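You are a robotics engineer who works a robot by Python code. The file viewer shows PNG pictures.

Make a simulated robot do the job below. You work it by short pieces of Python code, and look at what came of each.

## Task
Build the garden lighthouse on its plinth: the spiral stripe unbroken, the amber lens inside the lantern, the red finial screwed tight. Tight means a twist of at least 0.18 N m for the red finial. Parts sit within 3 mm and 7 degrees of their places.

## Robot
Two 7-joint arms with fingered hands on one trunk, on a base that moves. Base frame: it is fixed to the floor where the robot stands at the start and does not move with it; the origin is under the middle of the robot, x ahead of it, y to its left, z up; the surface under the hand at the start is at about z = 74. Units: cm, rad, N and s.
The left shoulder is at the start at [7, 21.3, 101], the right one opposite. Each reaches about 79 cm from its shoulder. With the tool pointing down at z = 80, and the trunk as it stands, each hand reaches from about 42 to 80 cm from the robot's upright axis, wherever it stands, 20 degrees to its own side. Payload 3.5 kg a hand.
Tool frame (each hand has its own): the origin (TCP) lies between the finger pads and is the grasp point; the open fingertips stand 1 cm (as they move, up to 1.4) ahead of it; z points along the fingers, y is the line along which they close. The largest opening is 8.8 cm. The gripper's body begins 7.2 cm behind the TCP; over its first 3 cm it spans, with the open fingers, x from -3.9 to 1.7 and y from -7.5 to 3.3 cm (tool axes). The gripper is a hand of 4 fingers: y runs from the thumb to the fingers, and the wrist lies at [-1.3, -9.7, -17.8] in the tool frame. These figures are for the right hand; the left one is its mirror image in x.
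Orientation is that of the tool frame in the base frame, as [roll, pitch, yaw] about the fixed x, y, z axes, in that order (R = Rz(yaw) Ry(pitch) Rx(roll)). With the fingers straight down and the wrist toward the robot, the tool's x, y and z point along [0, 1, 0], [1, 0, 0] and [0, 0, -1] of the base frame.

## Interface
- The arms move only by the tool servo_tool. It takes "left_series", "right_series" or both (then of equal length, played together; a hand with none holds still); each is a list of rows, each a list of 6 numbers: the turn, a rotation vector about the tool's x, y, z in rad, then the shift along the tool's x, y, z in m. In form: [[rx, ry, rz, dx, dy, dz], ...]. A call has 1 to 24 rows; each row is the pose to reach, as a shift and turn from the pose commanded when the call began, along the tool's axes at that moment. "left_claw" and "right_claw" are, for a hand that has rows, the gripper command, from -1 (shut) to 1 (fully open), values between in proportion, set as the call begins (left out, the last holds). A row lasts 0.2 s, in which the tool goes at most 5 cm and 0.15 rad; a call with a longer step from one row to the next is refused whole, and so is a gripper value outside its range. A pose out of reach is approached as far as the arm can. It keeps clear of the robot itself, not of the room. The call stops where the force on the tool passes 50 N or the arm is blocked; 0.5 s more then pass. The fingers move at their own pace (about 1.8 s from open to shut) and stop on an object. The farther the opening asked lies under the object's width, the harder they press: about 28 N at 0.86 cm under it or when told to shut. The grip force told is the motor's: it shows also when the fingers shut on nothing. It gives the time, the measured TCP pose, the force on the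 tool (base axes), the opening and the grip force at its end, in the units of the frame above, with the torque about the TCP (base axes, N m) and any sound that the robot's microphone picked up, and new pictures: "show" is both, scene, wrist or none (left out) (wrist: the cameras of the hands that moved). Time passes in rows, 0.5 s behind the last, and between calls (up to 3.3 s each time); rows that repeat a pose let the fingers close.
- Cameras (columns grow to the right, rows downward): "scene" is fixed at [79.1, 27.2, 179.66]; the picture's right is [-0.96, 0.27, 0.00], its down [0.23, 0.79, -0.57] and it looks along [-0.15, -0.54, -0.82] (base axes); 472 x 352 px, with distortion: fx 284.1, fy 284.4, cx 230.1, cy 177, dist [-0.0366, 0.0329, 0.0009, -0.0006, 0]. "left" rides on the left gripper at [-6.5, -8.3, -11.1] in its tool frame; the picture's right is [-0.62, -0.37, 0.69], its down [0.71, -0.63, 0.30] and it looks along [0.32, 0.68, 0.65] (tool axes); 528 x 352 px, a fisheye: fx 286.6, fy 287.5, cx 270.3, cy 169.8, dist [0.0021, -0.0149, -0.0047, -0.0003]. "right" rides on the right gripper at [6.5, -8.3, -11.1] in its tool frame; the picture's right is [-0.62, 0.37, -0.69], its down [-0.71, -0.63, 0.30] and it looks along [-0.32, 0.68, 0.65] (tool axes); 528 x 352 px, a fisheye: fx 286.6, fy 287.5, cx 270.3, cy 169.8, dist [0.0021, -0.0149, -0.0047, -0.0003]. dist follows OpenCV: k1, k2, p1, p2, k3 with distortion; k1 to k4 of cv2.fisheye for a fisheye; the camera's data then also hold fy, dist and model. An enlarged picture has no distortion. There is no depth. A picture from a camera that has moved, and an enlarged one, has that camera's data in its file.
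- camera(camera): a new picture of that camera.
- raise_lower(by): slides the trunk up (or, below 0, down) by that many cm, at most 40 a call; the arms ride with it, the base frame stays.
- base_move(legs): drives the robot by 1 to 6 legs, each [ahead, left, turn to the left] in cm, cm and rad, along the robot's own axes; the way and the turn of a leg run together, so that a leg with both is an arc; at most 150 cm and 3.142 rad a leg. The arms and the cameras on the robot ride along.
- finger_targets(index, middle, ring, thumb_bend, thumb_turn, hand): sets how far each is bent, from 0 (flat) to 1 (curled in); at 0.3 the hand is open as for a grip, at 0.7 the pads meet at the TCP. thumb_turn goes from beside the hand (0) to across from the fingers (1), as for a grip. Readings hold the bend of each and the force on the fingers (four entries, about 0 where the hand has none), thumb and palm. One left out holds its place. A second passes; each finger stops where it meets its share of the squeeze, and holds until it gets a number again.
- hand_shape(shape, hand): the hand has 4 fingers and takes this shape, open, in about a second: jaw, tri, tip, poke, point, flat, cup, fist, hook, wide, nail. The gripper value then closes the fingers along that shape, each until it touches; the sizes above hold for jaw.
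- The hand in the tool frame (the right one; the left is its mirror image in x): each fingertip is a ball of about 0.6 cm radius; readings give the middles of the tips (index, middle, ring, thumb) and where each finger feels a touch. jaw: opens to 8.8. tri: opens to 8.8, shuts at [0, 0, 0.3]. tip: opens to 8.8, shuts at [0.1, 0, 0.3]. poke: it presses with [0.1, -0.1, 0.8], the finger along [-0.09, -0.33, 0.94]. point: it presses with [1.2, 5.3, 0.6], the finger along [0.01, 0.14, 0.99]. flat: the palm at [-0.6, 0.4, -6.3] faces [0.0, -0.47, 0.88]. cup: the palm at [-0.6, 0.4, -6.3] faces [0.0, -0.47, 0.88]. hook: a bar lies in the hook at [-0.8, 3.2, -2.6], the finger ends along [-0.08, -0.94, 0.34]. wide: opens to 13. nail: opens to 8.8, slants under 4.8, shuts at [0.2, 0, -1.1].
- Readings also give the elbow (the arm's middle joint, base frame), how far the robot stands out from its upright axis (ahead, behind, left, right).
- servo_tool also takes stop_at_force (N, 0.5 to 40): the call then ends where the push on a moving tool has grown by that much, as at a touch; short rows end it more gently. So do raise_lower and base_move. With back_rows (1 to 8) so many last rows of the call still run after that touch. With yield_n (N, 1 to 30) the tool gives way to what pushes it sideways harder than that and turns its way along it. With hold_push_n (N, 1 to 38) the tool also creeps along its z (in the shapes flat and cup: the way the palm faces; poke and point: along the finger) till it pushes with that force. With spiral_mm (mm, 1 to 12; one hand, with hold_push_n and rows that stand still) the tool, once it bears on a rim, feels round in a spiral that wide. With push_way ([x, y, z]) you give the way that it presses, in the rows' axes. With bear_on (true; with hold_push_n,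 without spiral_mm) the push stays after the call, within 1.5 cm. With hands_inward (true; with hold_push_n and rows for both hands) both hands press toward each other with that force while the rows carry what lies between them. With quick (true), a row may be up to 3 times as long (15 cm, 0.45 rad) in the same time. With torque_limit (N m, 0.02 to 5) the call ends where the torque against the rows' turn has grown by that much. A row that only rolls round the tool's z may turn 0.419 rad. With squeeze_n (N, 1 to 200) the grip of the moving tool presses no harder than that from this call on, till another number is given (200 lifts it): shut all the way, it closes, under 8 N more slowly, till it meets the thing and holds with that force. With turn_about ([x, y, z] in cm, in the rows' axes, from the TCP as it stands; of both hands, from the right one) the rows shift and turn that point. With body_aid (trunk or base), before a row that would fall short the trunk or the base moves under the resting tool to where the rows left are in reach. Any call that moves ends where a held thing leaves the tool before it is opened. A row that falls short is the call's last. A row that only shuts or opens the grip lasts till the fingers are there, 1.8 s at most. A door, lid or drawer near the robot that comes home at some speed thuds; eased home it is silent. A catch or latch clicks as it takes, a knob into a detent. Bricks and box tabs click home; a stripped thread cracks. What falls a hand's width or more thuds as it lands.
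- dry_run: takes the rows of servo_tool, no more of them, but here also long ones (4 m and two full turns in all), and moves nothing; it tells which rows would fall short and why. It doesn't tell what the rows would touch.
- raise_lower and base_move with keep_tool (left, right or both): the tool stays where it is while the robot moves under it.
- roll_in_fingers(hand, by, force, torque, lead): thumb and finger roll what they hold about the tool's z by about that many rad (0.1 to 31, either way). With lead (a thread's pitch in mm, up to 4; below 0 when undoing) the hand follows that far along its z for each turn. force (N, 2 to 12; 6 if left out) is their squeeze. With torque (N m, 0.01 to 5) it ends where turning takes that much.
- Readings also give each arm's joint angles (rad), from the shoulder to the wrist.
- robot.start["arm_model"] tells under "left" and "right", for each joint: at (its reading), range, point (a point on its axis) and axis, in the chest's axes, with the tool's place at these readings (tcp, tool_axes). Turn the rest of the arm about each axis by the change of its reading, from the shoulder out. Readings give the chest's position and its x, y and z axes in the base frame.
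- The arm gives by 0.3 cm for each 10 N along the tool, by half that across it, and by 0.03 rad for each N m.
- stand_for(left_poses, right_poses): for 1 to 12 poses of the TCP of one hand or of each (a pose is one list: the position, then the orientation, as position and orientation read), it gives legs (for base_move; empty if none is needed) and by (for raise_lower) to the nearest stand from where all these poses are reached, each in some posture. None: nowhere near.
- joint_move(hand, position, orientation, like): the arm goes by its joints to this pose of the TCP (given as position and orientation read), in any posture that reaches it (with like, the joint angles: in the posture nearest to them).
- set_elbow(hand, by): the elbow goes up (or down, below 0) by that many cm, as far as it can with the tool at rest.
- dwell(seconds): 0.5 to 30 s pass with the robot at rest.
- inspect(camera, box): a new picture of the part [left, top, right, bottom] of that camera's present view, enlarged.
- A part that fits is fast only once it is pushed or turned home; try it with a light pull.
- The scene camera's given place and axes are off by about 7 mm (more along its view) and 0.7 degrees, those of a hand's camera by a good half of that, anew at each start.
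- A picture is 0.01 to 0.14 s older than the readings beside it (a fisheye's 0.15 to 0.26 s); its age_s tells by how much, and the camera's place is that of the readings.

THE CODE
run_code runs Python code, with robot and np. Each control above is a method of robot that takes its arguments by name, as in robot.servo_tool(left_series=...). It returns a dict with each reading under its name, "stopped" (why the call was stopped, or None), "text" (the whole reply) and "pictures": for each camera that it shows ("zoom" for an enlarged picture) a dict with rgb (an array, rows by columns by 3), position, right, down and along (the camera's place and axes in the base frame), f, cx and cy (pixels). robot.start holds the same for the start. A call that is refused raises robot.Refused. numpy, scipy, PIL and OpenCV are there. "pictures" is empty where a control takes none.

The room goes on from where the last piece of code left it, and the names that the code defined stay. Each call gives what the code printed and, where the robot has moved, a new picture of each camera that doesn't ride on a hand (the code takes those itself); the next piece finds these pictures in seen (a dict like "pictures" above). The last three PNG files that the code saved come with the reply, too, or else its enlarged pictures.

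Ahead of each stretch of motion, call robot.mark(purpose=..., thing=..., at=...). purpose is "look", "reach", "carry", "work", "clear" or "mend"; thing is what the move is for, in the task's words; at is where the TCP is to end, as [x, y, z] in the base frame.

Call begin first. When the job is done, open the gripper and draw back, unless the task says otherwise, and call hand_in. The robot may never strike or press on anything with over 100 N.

Request:
begin()

```text
The code runs in /workdir/runs/start0.
clock: 0.0
left_position: [51.87, 21.41, 98.89]
left_orientation: [-3.14, 0.001, 1.57]
left_contact_force: [0.1, 0.2, 0.7]
left_moment: [0.02, -0.01, 0.01]
left_gripper_width: 8.75
left_finger_force: 0.0
left_shape: jaw
left_bend: [0.3, 0.3, 0.3, 0.3, 0.97]
left_finger forces: [0.0, 0.0, 0.0, 0.0, 0.0, 0.0]
left_fingertips: [[-0.54, 4.89, 0.14], [0.91, 4.99, 0.21], [2.38, 5.03, -0.05], [-0.04, -5.01, 0.04]]
left_joint angles: [2.957, 0.049, -0.005, 1.923, 0.031, -0.386, -0.051]
left_elbow: [15.29, 22.63, 129.66]
right_position: [44.35, -18.95, 95.75]
right_orientation: [-3.141, 0.002, 1.572]
right_contact_force: [0.4, -0.4, -0.6]
right_moment: [0.03, 0.03, 0.02]
right_gripper_width: 8.75
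right_finger_force: 0.1
right_shape: jaw
right_bend: [0.3, 0.3, 0.3, 0.3, 0.97]
right_finger forces: [0.1, 0.0, 0.0, 0.0, 0.1, 0.1]
right_fingertips: [[0.53, 4.96, 0.23], [-0.96, 5.01, 0.37], [-2.3, 4.97, 0.0], [-0.06, -5.0, 0.06]]
right_joint angles: [2.965, 0.513, 0.55, 2.25, 0.745, -0.178, -0.098]
right_elbow: [13.98, -34.57, 126.78]
trunk travel left (down, up): [-57.3, 26.7]
robot x, y, heading: [-0.0, 0.06, 0.003]
stands out: [58.3, 26.5, 27.3, 41.8]
chest position: [0.34, -0.08, 100.96]
chest axes: [[1.0, 0.0, -0.0023], [0.0, 1.0, 0.0003], [0.0023, -0.0003, 1.0]]
at 0 s; pictures: scene
```

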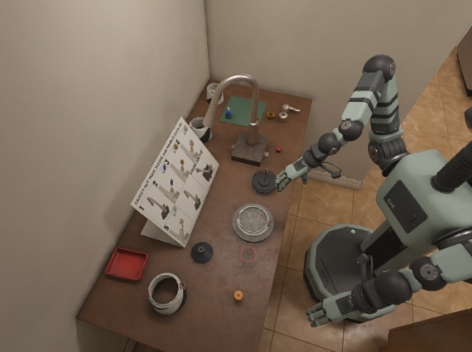

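```python
from PIL import Image
import cv2
print(robot.start.keys())
print({k:(v if k!='rgb' else v.shape) for k,v in robot.start['pictures']['scene'].items()})
def save(p,name,scale=1):
    im=Image.fromarray(np.asarray(p['rgb']).astype(np.uint8))
    if scale!=1: im=im.resize((int(im.width*scale),int(im.height*scale)),Image.LANCZOS)
    im.save(name)
r=robot.inspect(camera='scene',box=[120,110,230,250]); 
print({k:(v if k!='rgb' else v.shape) for k,v in r['pictures']['zoom'].items()})
save(r['pictures']['zoom'],'a.png')
r=robot.inspect(camera='scene',box=[190,60,320,200]); save(r['pictures']['zoom'],'b.png')
r=robot.inspect(camera='scene',box=[130,190,290,330]); save(r['pictures']['zoom'],'c.png')
```

```text
dict_keys(['stopped', 'text', 'clock', 'left_position', 'left_orientation', 'left_contact_force', 'left_moment', 'left_gripper_width', 'left_finger_force', 'left_shape', 'left_bend', 'left_finger forces', 'left_fingertips', 'left_joint angles', 'left_elbow', 'right_position', 'right_orientation', 'right_contact_force', 'right_moment', 'right_gripper_width', 'right_finger_force', 'right_shape', 'right_bend', 'right_finger forces', 'right_fingertips', 'right_joint angles', 'right_elbow', 'trunk travel left (down, up)', 'robot x, y, heading', 'stands out', 'chest position', 'chest axes', 'pictures', 'arm_model'])
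{'position': array([ 79.1 ,  27.2 , 179.66]), 'right': array([-0.9619,  0.2733,  0.    ]), 'down': array([ 0.2253,  0.7929, -0.5662]), 'along': array([-0.1547, -0.5447, -0.8243]), 'f': 284.1, 'cx': 230.1, 'cy': 177.0, 'fy': 284.4, 'dist': array([-0.0366,  0.0329,  0.0009, -0.0006,  0.    ]), 'model': 'radial', 'age_s': 0.079, 'rgb': (352, 472, 3)}
{'position': array([ 79.1 ,  27.2 , 179.66]), 'right': array([-0.9619,  0.2733,  0.    ]), 'down': array([ 0.2253,  0.7929, -0.5662]), 'along': array([-0.1547, -0.5447, -0.8243]), 'f': 708.6, 'cx': 374.1, 'cy': 168.0, 'age_s': 0.079, 'rgb': (351, 472, 3)}
at 0 s; pictures: a.png, b.png, c.png
```

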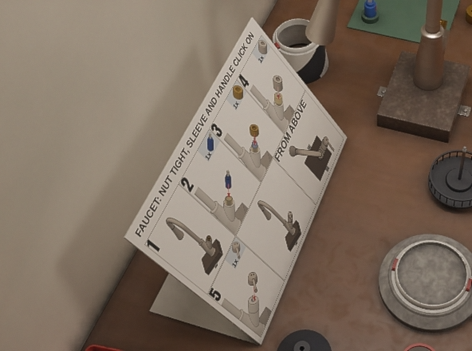

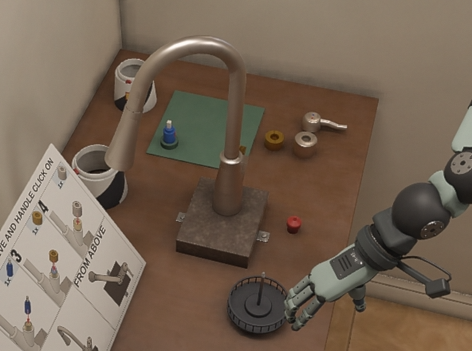

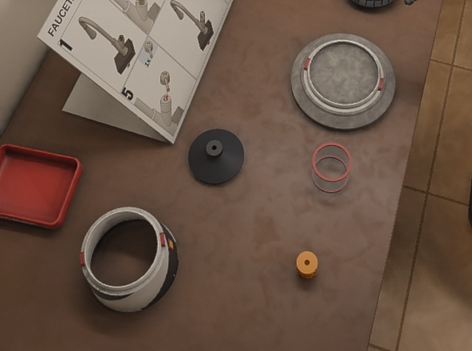

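```python
def zoom(box,name,cam='scene',scale=2):
    r=robot.inspect(camera=cam,box=box); p=r['pictures']['zoom']; save(p,name,scale); return p
Z={}
Z['plinth']=zoom([222,196,284,246],'a.png')
Z['t1']=zoom([136,268,198,320],'b.png')
Z['t23']=zoom([180,78,240,146],'c.png')
print(robot.start['arm_model'])
```

```text
{'left': {'at': [2.95676, 0.04817, -0.00559, 1.9237, 0.03054, -0.38519, -0.05079], 'range': [[-1.15192, 2.96706], [-0.40143, 2.56563], [-2.56563, 2.56563], [0.03491, 2.51327], [-1.46608, 1.46608], [-2.00713, 2.00713], [-3.00197, 3.00197]], 'point': [[6.77, 14.57, 0.03], [6.77, 21.32, 0.03], [8.37, 21.74, 8.72], [14.96, 22.76, 28.49], [35.49, 22.64, 19.67], [41.71, 22.78, 15.97], [45.03, 22.78, 11.59]], 'axis': [[0.0, -1.0, 0.0003], [-0.9834, 0.0, 0.1814], [-0.1812, -0.0484, -0.9823], [-0.0141, 0.9988, -0.0467], [0.5099, 0.0473, 0.8589], [0.0404, -0.9987, 0.031], [-0.6047, 0.0003, 0.7964]], 'slides': [False, False, False, False, False, False, False], 'tcp': [51.46, 21.51, -1.77], 'tool_axes': [[0.0, 1.0, -0.0003], [1.0, 0.0, 0.0037], [0.0037, -0.0003, -1.0]]}, 'right': {'at': [2.96479, 0.51295, 0.55048, 2.25043, 0.74613, -0.17767, -0.09704], 'range': [[-1.15192, 2.96706], [-0.40143, 2.56563], [-2.56563, 2.56563], [0.03491, 2.51327], [-1.46608, 1.46608], [-2.00713, 2.00713], [-3.00197, 3.00197]], 'point': [[6.77, -14.51, 0.04], [6.77, -21.26, 0.04], [8.11, -25.6, 7.63], [13.79, -34.42, 25.66], [28.86, -20.01, 17.64], [34.18, -20.13, 12.74], [37.51, -20.13, 8.36]], 'axis': [[0.0, -1.0, 0.0003], [0.9848, 0.0, -0.1736], [0.1513, -0.4905, 0.8582], [-0.4425, 0.7427, 0.5025], [-0.6732, 0.0951, -0.7333], [-0.0771, -0.9953, -0.0582], [0.6049, -0.0003, -0.7963]], 'slides': [False, False, False, False, False, False, False], 'tcp': [43.93, -18.88, -5.01], 'tool_axes': [[0.0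, 1.0, -0.0003], [1.0, 0.0, 0.0038], [0.0038, -0.0003, -1.0]]}}
at 0 s; pictures: a.png, b.png, c.png
```

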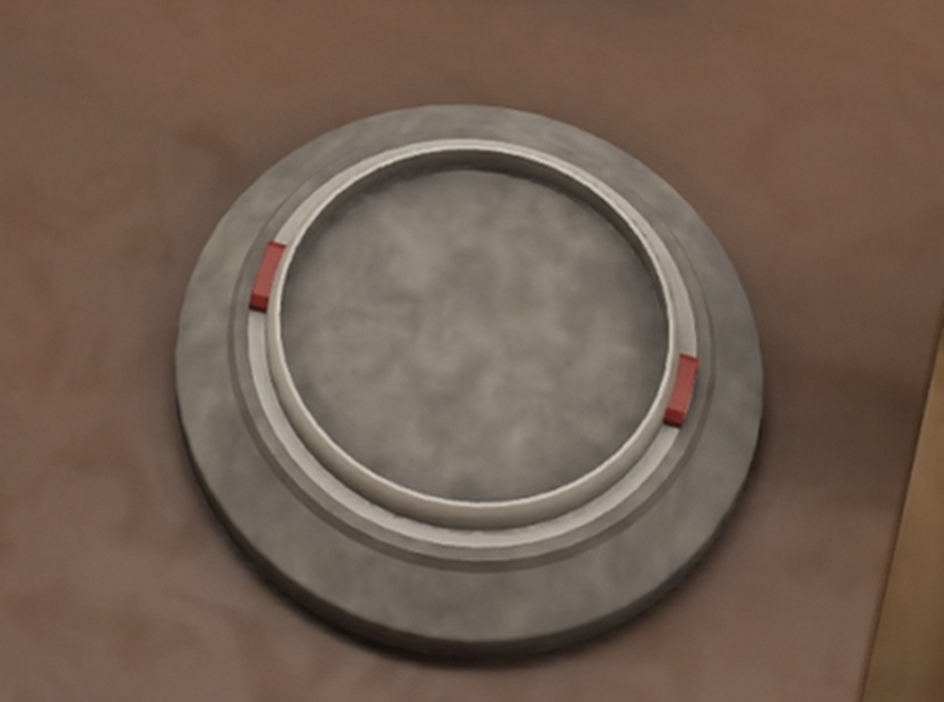

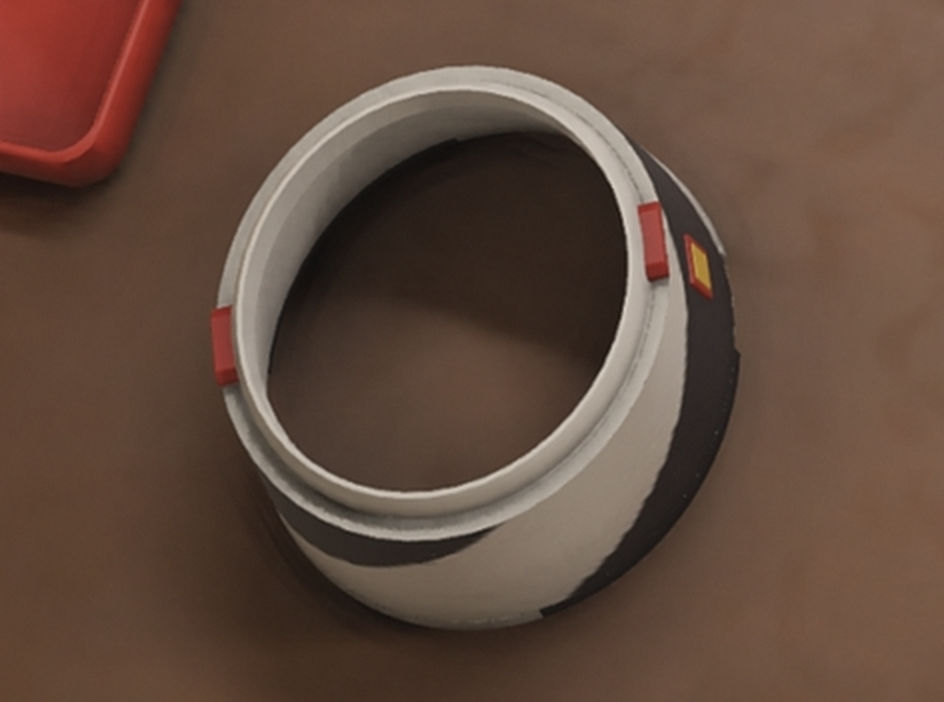

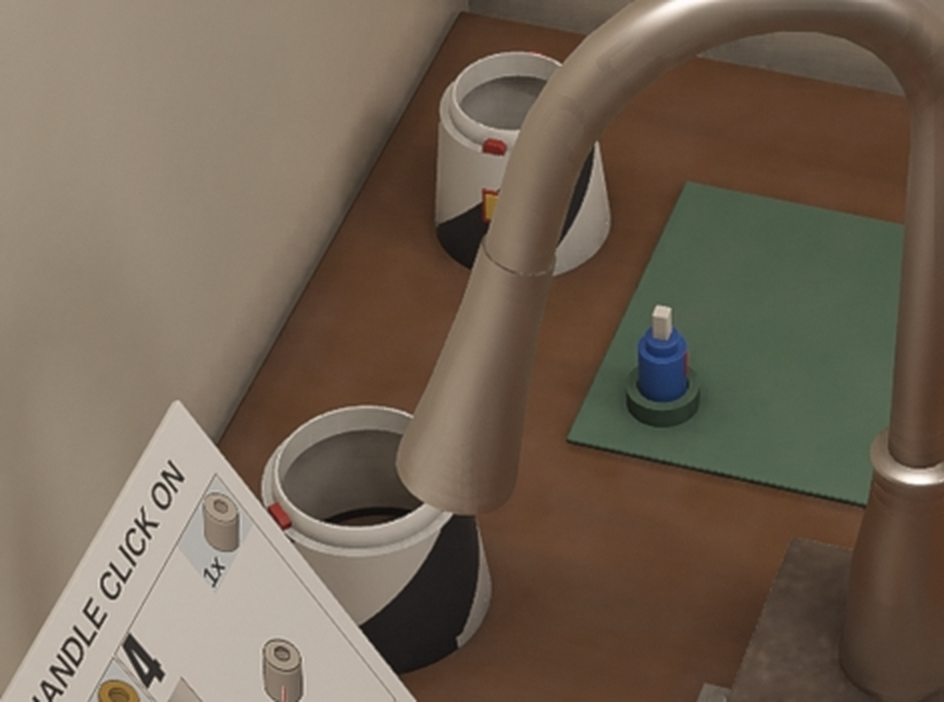

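```python
Z['gal']=zoom([240,140,300,200],'a.png')
Z['roof']=zoom([185,232,265,272],'b.png')
Z['lens']=zoom([215,240,275,306],'c.png')
```

```text
at 0 s; pictures: a.png, b.png, c.png
```

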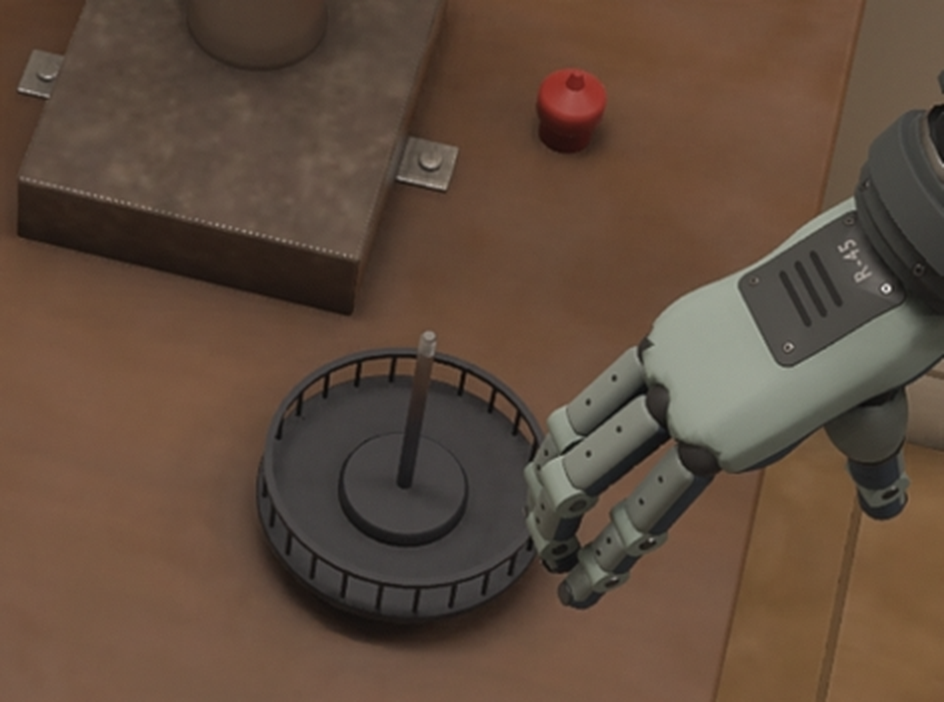

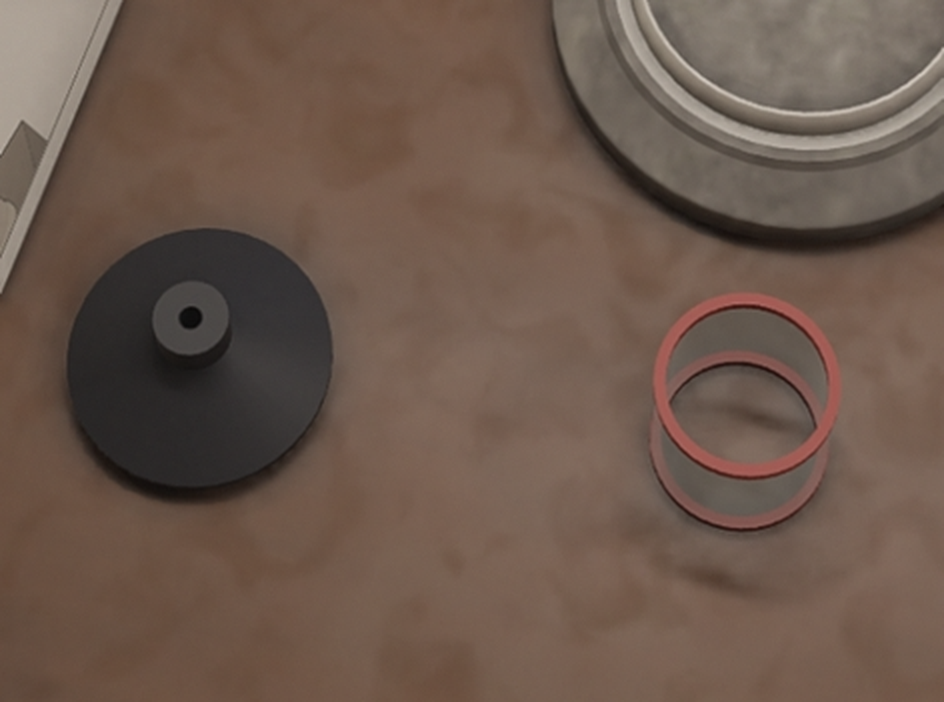

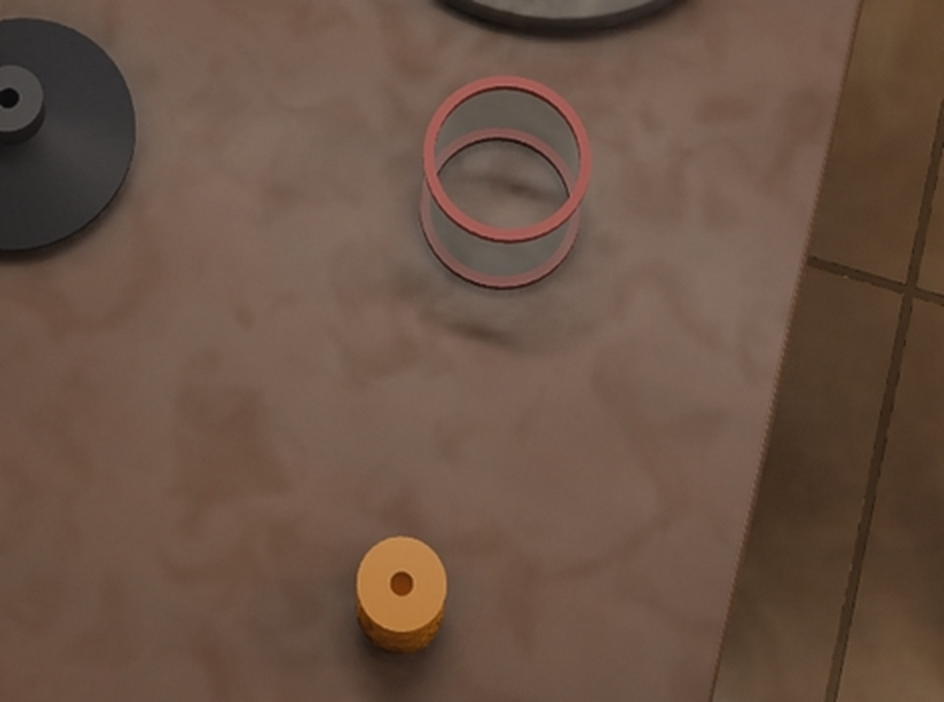

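```python
L0=robot.camera(camera='left')['pictures']['left']; save(L0,'a.png',2)
R0=robot.camera(camera='right')['pictures']['right']; save(R0,'b.png',2)
S0=robot.camera(camera='scene')['pictures']['scene']; save(S0,'c.png',3)
for p in (L0,R0): print({k:(v if k!='rgb' else v.shape) for k,v in p.items()})
```

```text
{'position': array([ 43.35,  14.88, 110.13]), 'right': array([-0.3686, -0.619 , -0.6935]), 'down': array([-0.6308,  0.7145, -0.3026]), 'along': array([ 0.6828,  0.3259, -0.6539]), 'f': 286.6, 'cx': 270.3, 'cy': 169.8, 'fy': 287.5, 'dist': array([ 0.0021, -0.0149, -0.0047, -0.0003]), 'model': 'fisheye', 'age_s': 0.242, 'rgb': (352, 528, 3)}
{'position': array([ 36.12, -12.36, 106.96]), 'right': array([ 0.3694, -0.62  ,  0.6922]), 'down': array([-0.6308, -0.7143, -0.3032]), 'along': array([ 0.6824, -0.3245, -0.655 ]), 'f': 286.6, 'cx': 270.3, 'cy': 169.8, 'fy': 287.5, 'dist': array([ 0.0021, -0.0149, -0.0047, -0.0003]), 'model': 'fisheye', 'age_s': 0.242, 'rgb': (352, 528, 3)}
at 0 s; pictures: a.png, b.png, c.png
```

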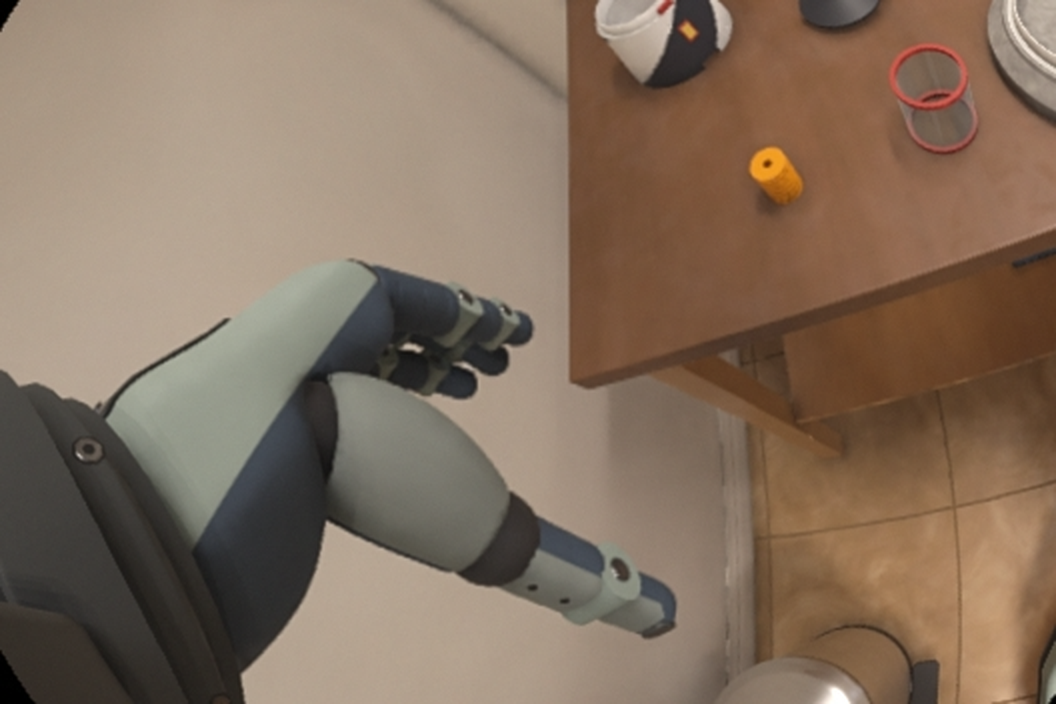

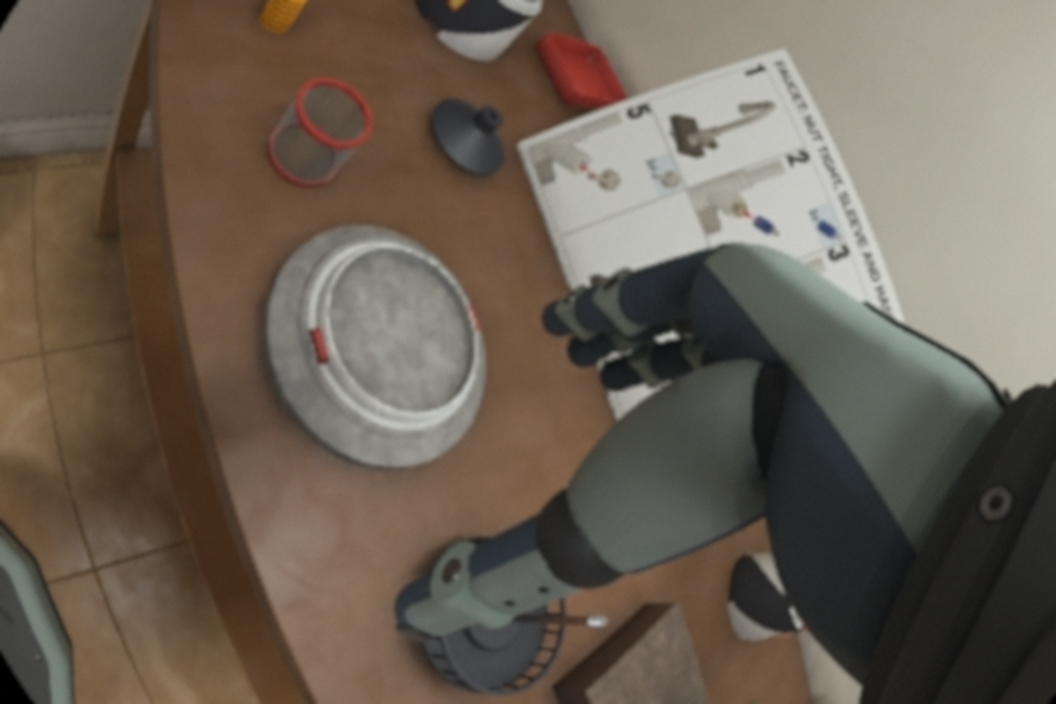

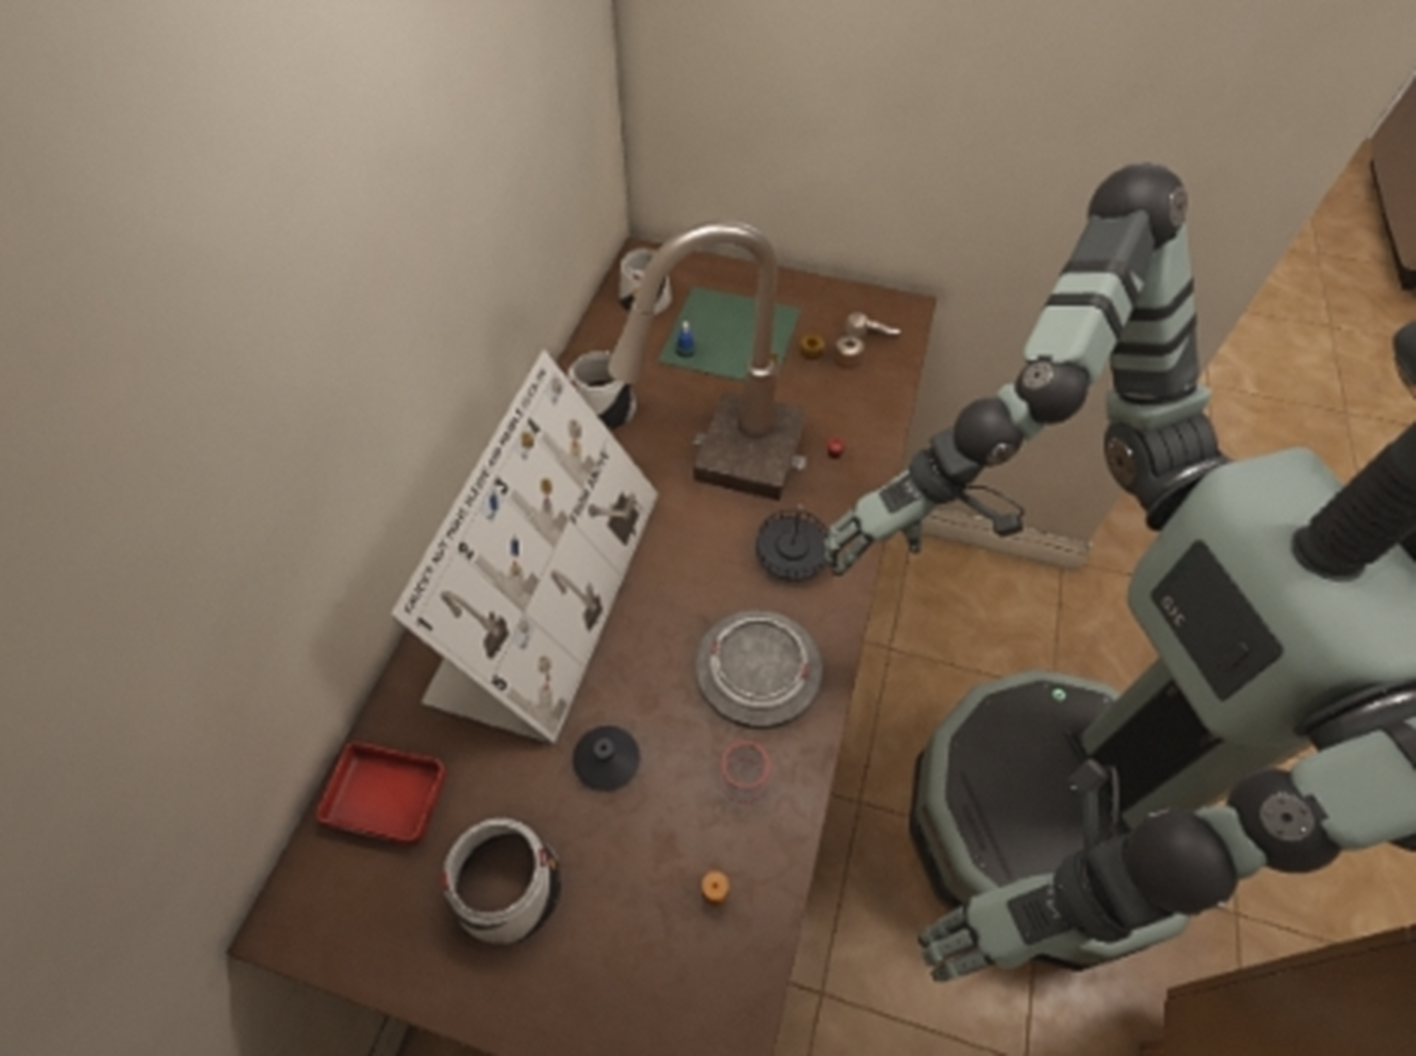

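```python
from scipy.spatial.transform import Rotation as Rot
from scipy.optimize import least_squares
np.set_printoptions(precision=3,suppress=True,linewidth=160)
def axes(p):
    M=np.array([p['right'],p['down'],p['along']],float)
    u,s,vt=np.linalg.svd(M); return u@vt
def proj(p,P):
    P=np.atleast_2d(np.asarray(P,float))
    q=(P-np.asarray(p['position']))@axes(p).T
    fx=p['f']; fy=p.get('fy',fx); m=p.get('model')
    if m=='fisheye':
        r=np.hypot(q[:,0],q[:,1]); th=np.arctan2(r,q[:,2]); k=p['dist']
        td=th*(1+k[0]*th**2+k[1]*th**4+k[2]*th**6+k[3]*th**8)
        x=q[:,0]/np.maximum(r,1e-9)*td; y=q[:,1]/np.maximum(r,1e-9)*td
    else:
        x=q[:,0]/q[:,2]; y=q[:,1]/q[:,2]
        if m=='radial':
            k1,k2,p1,p2,k3=p['dist']; r2=x*x+y*y; d=1+k1*r2+k2*r2**2+k3*r2**3
            x,y=x*d+2*p1*x*y+p2*(r2+2*x*x), y*d+p1*(r2+2*y*y)+2*p2*x*y
    return np.stack([fx*x+p['cx'],fy*y+p['cy']],1)
def ray(p,uv):
    fx=p['f']; fy=p.get('fy',fx); m=p.get('model')
    x=(uv[0]-p['cx'])/fx; y=(uv[1]-p['cy'])/fy
    if m=='fisheye':
        td=np.hypot(x,y); th=td; k=p['dist']
        for i in range(30): th=td/(1+k[0]*th**2+k[1]*th**4+k[2]*th**6+k[3]*th**8)
        d=np.array([x/max(td,1e-9)*np.sin(th),y/max(td,1e-9)*np.sin(th),np.cos(th)])
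    elif m=='radial':
        K=np.array([[fx,0,p['cx']],[0,fy,p['cy']],[0,0,1]])
        a=cv2.undistortPoints(np.array([[uv]],float),K,np.asarray(p['dist'],float))[0,0]; d=np.array([a[0],a[1],1])
    else: d=np.array([x,y,1])
    d=axes(p).T@d; return d/np.linalg.norm(d)
def onz(p,uv,z,s=1):
    uv=(np.array(uv,float)+0.5)/s-0.5
    d=ray(p,uv); o=np.asarray(p['position']); return o+d*(z-o[2])/d[2]
def tri(obs):
    A=np.zeros((3,3)); b=np.zeros(3); L=[]
    for p,uv,s in obs:
        d=ray(p,(np.array(uv,float)+0.5)/s-0.5); o=np.asarray(p['position']); M=np.eye(3)-np.outer(d,d); A+=M; b+=M@o; L.append((M,o))
    X=np.linalg.solve(A,b); return X,[round(float(np.linalg.norm(M@(X-o))),2) for M,o in L]
for n,uv in dict(c_fl=(228,952),c_fr=(630,238),c_nr=(937,297),edge=(783,1000),plinth=(759,672),lens=(715,895),lant=(745,775),roof=(606,760),t1=(505,890),t2=(602,410),t3=(645,300),gal=(793,552),fin=(835,452),faucet=(750,465),board1=(555,741),board2=(657,495),board3=(423,703),tray=(380,795),wall=(1088,565)).items():
    print(n,onz(S0,uv,74,3))
Z['L_t1']=zoom([285,0,385,60],'a.png','left')
Z['L_lant']=zoom([365,10,528,115],'b.png','left')
Z['R_pl']=zoom([120,100,260,240],'c.png','right')
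```

```text
c_fl [125.39   -1.589  74.   ]
c_fr [  51.633 -113.908   74.   ]
c_nr [  0.533 -81.287  74.   ]
edge [66.579 20.041 74.   ]
plinth [ 56.727 -18.037  74.   ]
lens [70.635  7.566 74.   ]
lant [62.893 -5.066 74.   ]
roof [ 79.32  -11.754  74.   ]
t1 [94.168  0.334 74.   ]
t2 [ 66.861 -70.452  74.   ]
t3 [ 53.259 -95.19   74.   ]
gal [ 45.757 -35.049  74.   ]
fin [ 32.734 -51.316  74.   ]
faucet [ 46.753 -52.492  74.   ]
board1 [ 85.101 -16.002  74.   ]
board2 [ 62.482 -50.759  74.   ]
board3 [101.001 -25.915  74.   ]
tray [107.458 -15.011  74.   ]
wall [  4.559 -20.971  74.   ]
at 0 s; pictures: a.png, b.png, c.png
```

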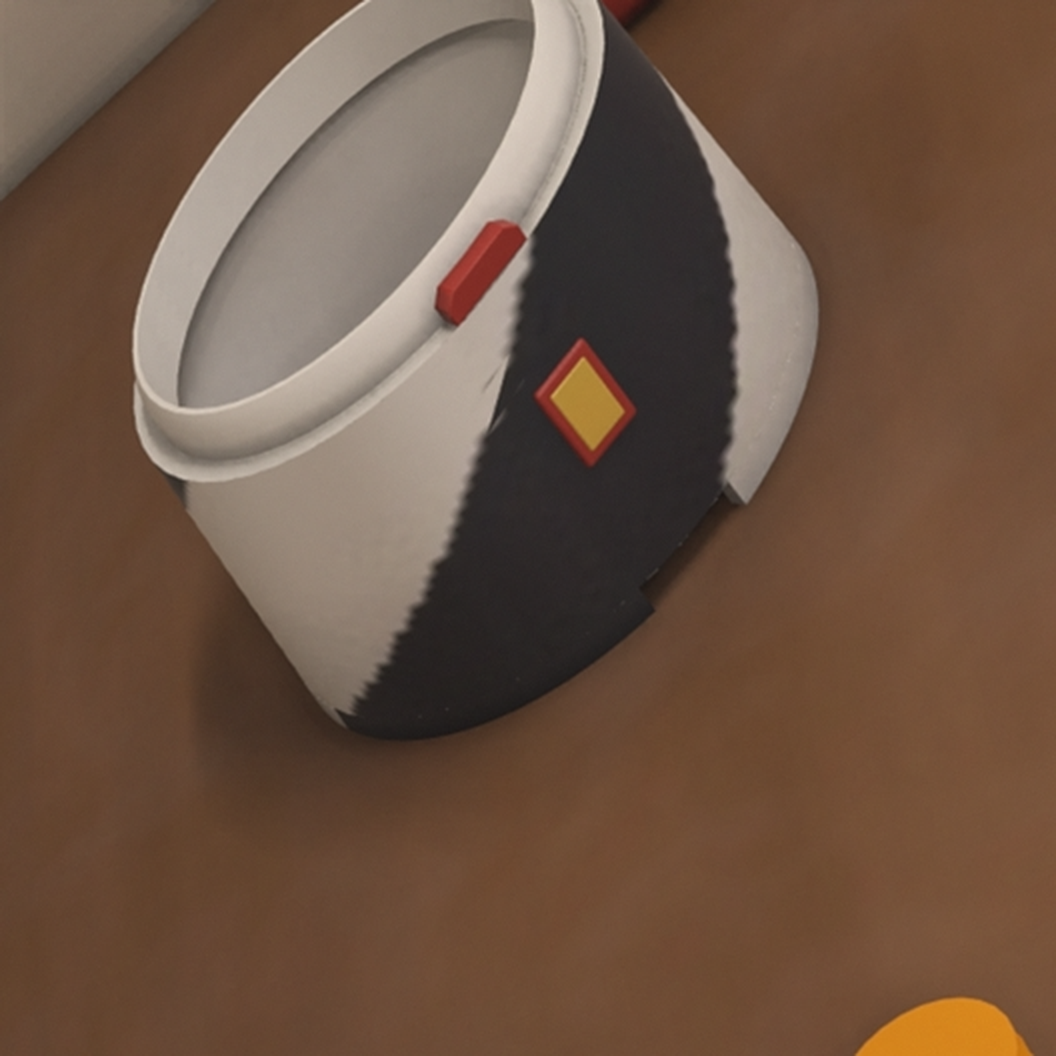

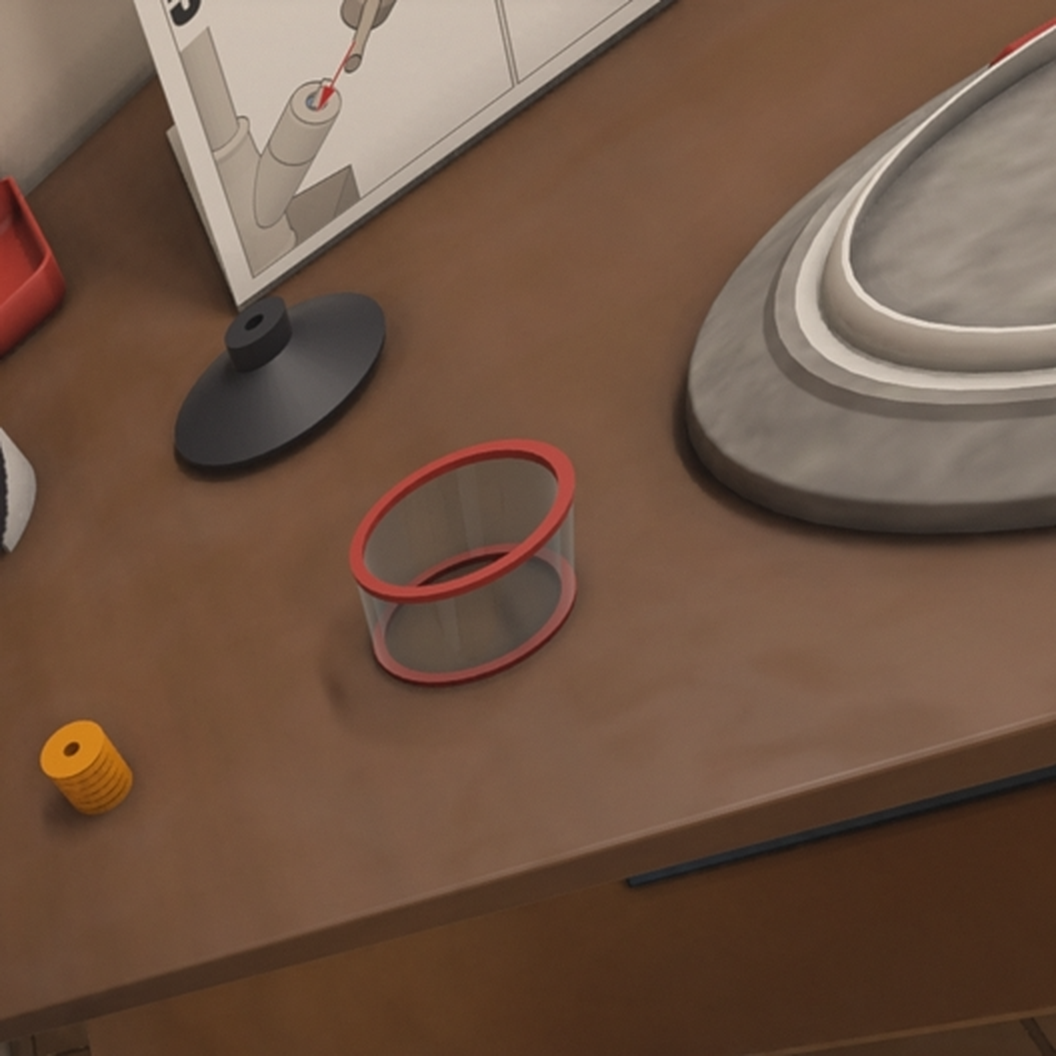

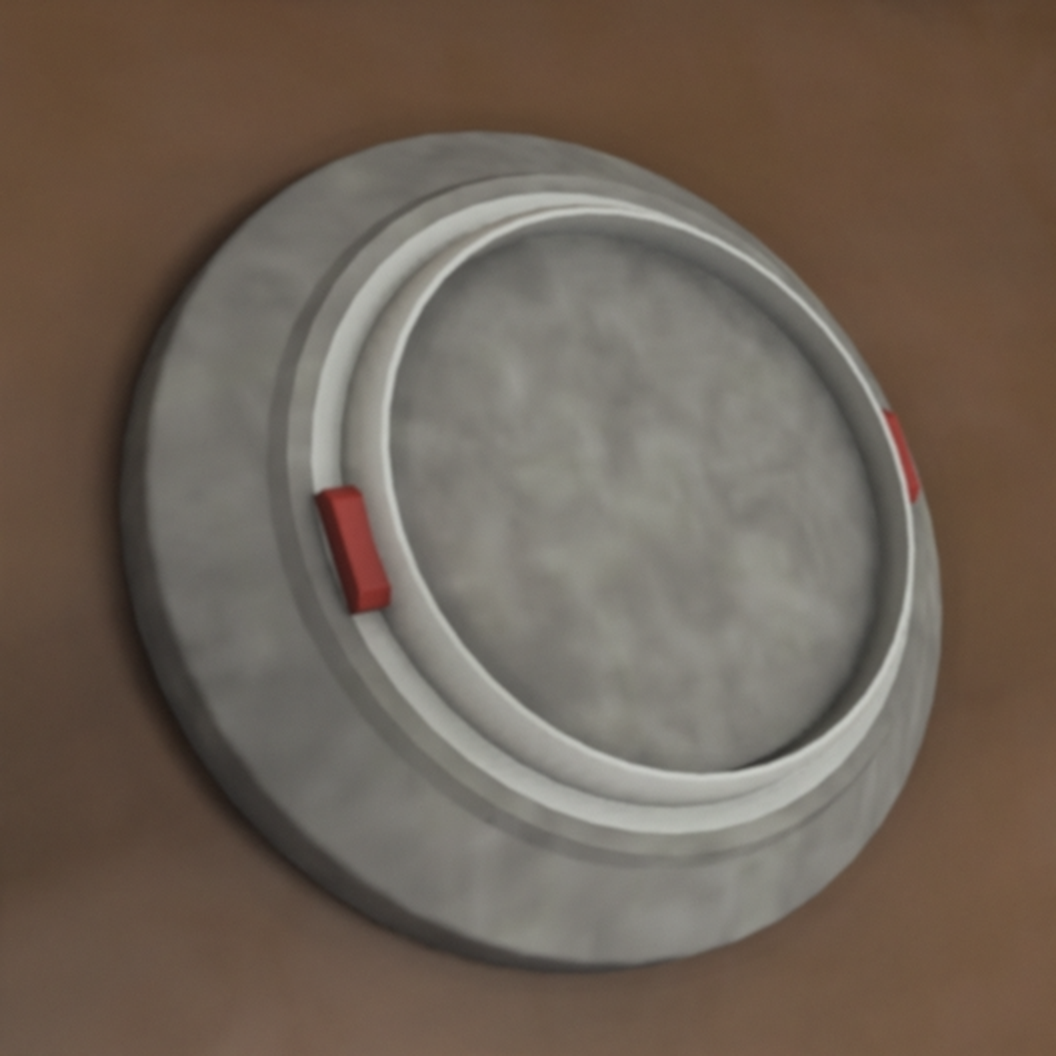

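```python
for k in ('L_t1','R_pl','plinth'): print({a:(v if a!='rgb' else v.shape) for a,v in Z[k].items()})
print('lens top',tri([(Z['lens'],(401,583),2),(Z['L_lant'],(72,748),2)]))
print('roof top',tri([(Z['roof'],(190,317),2),(Z['L_lant'],(254,320),2)]), tri([(Z['roof'],(190,317),2),(Z['L_lant'],(254,320),2),(R0,(493,117),2)]))
print('board corner',tri([(S0,(555,741),3),(Z['L_lant'],(239,306),2),(R0,(517,147),2)]))
print('board top',tri([(S0,(393,612),3),(R0,(785,50),2)]))
print('rod top',tri([(Z['gal'],(429,336),2),(R0,(605,621),2)]))
print('plinth key near',tri([(Z['plinth'],(682,388),2),(Z['R_pl'],(358,545),2)]))
print('plinth key far',tri([(Z['plinth'],(268,272),2),(Z['R_pl'],(903,455),2)]))
print('t1 key near',tri([(Z['t1'],(652,238),2),(Z['L_t1'],(474,265),2)]))
print('t1 window',tri([(Z['t1'],(699,266),2),(Z['L_t1'],(586,403),2)]))
Z['R_t2']=zoom([350,255,420,335],'a.png','right')
Z['R_gal']=zoom([190,260,350,352],'b.png','right')
Z['R_top']=zoom([120,0,290,100],'c.png','right')
```

```text
{'position': array([ 43.35,  14.88, 110.13]), 'right': array([-0.369, -0.619, -0.694]), 'down': array([-0.631,  0.715, -0.303]), 'along': array([ 0.683,  0.326, -0.654]), 'f': 1216.8, 'cx': -66.0, 'cy': 946.2, 'age_s': 0.242, 'rgb': (528, 528, 3)}
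{'position': array([ 36.12, -12.36, 106.96]), 'right': array([ 0.369, -0.62 ,  0.692]), 'down': array([-0.631, -0.714, -0.303]), 'along': array([ 0.682, -0.325, -0.655]), 'f': 947.6, 'cx': 561.6, 'cy': 263.1, 'age_s': 0.242, 'rgb': (528, 528, 3)}
{'position': array([ 79.1 ,  27.2 , 179.66]), 'right': array([-0.962,  0.273,  0.   ]), 'down': array([ 0.225,  0.793, -0.566]), 'along': array([-0.155, -0.545, -0.824]), 'f': 1986.1, 'cx': 75.3, 'cy': -132.5, 'age_s': 0.079, 'rgb': (351, 472, 3)}
lens top (array([70.628,  7.812, 78.497]), [0.31, 0.31])
roof top (array([ 79.37 , -10.9  ,  78.878]), [0.52, 0.52]) (array([ 79.457, -11.086,  78.698]), [0.46, 0.6, 0.17])
board corner (array([ 85.325, -14.935,  74.916]), [0.7, 0.78, 0.13])
board top (array([ 97.42 , -23.109, 100.911]), [0.42, 0.42])
rod top (array([ 46.648, -33.643,  87.202]), [0.14, 0.14])
plinth key near (array([ 52.002, -14.644,  78.541]), [0.19, 0.19])
plinth key far (array([ 61.995, -21.069,  78.657]), [0.1, 0.1])
t1 key near (array([88.573,  0.736, 82.356]), [0.48, 0.48])
t1 window (array([87.862,  0.79 , 79.006]), [0.46, 0.46])
at 0 s; pictures: a.png, b.png, c.png
```

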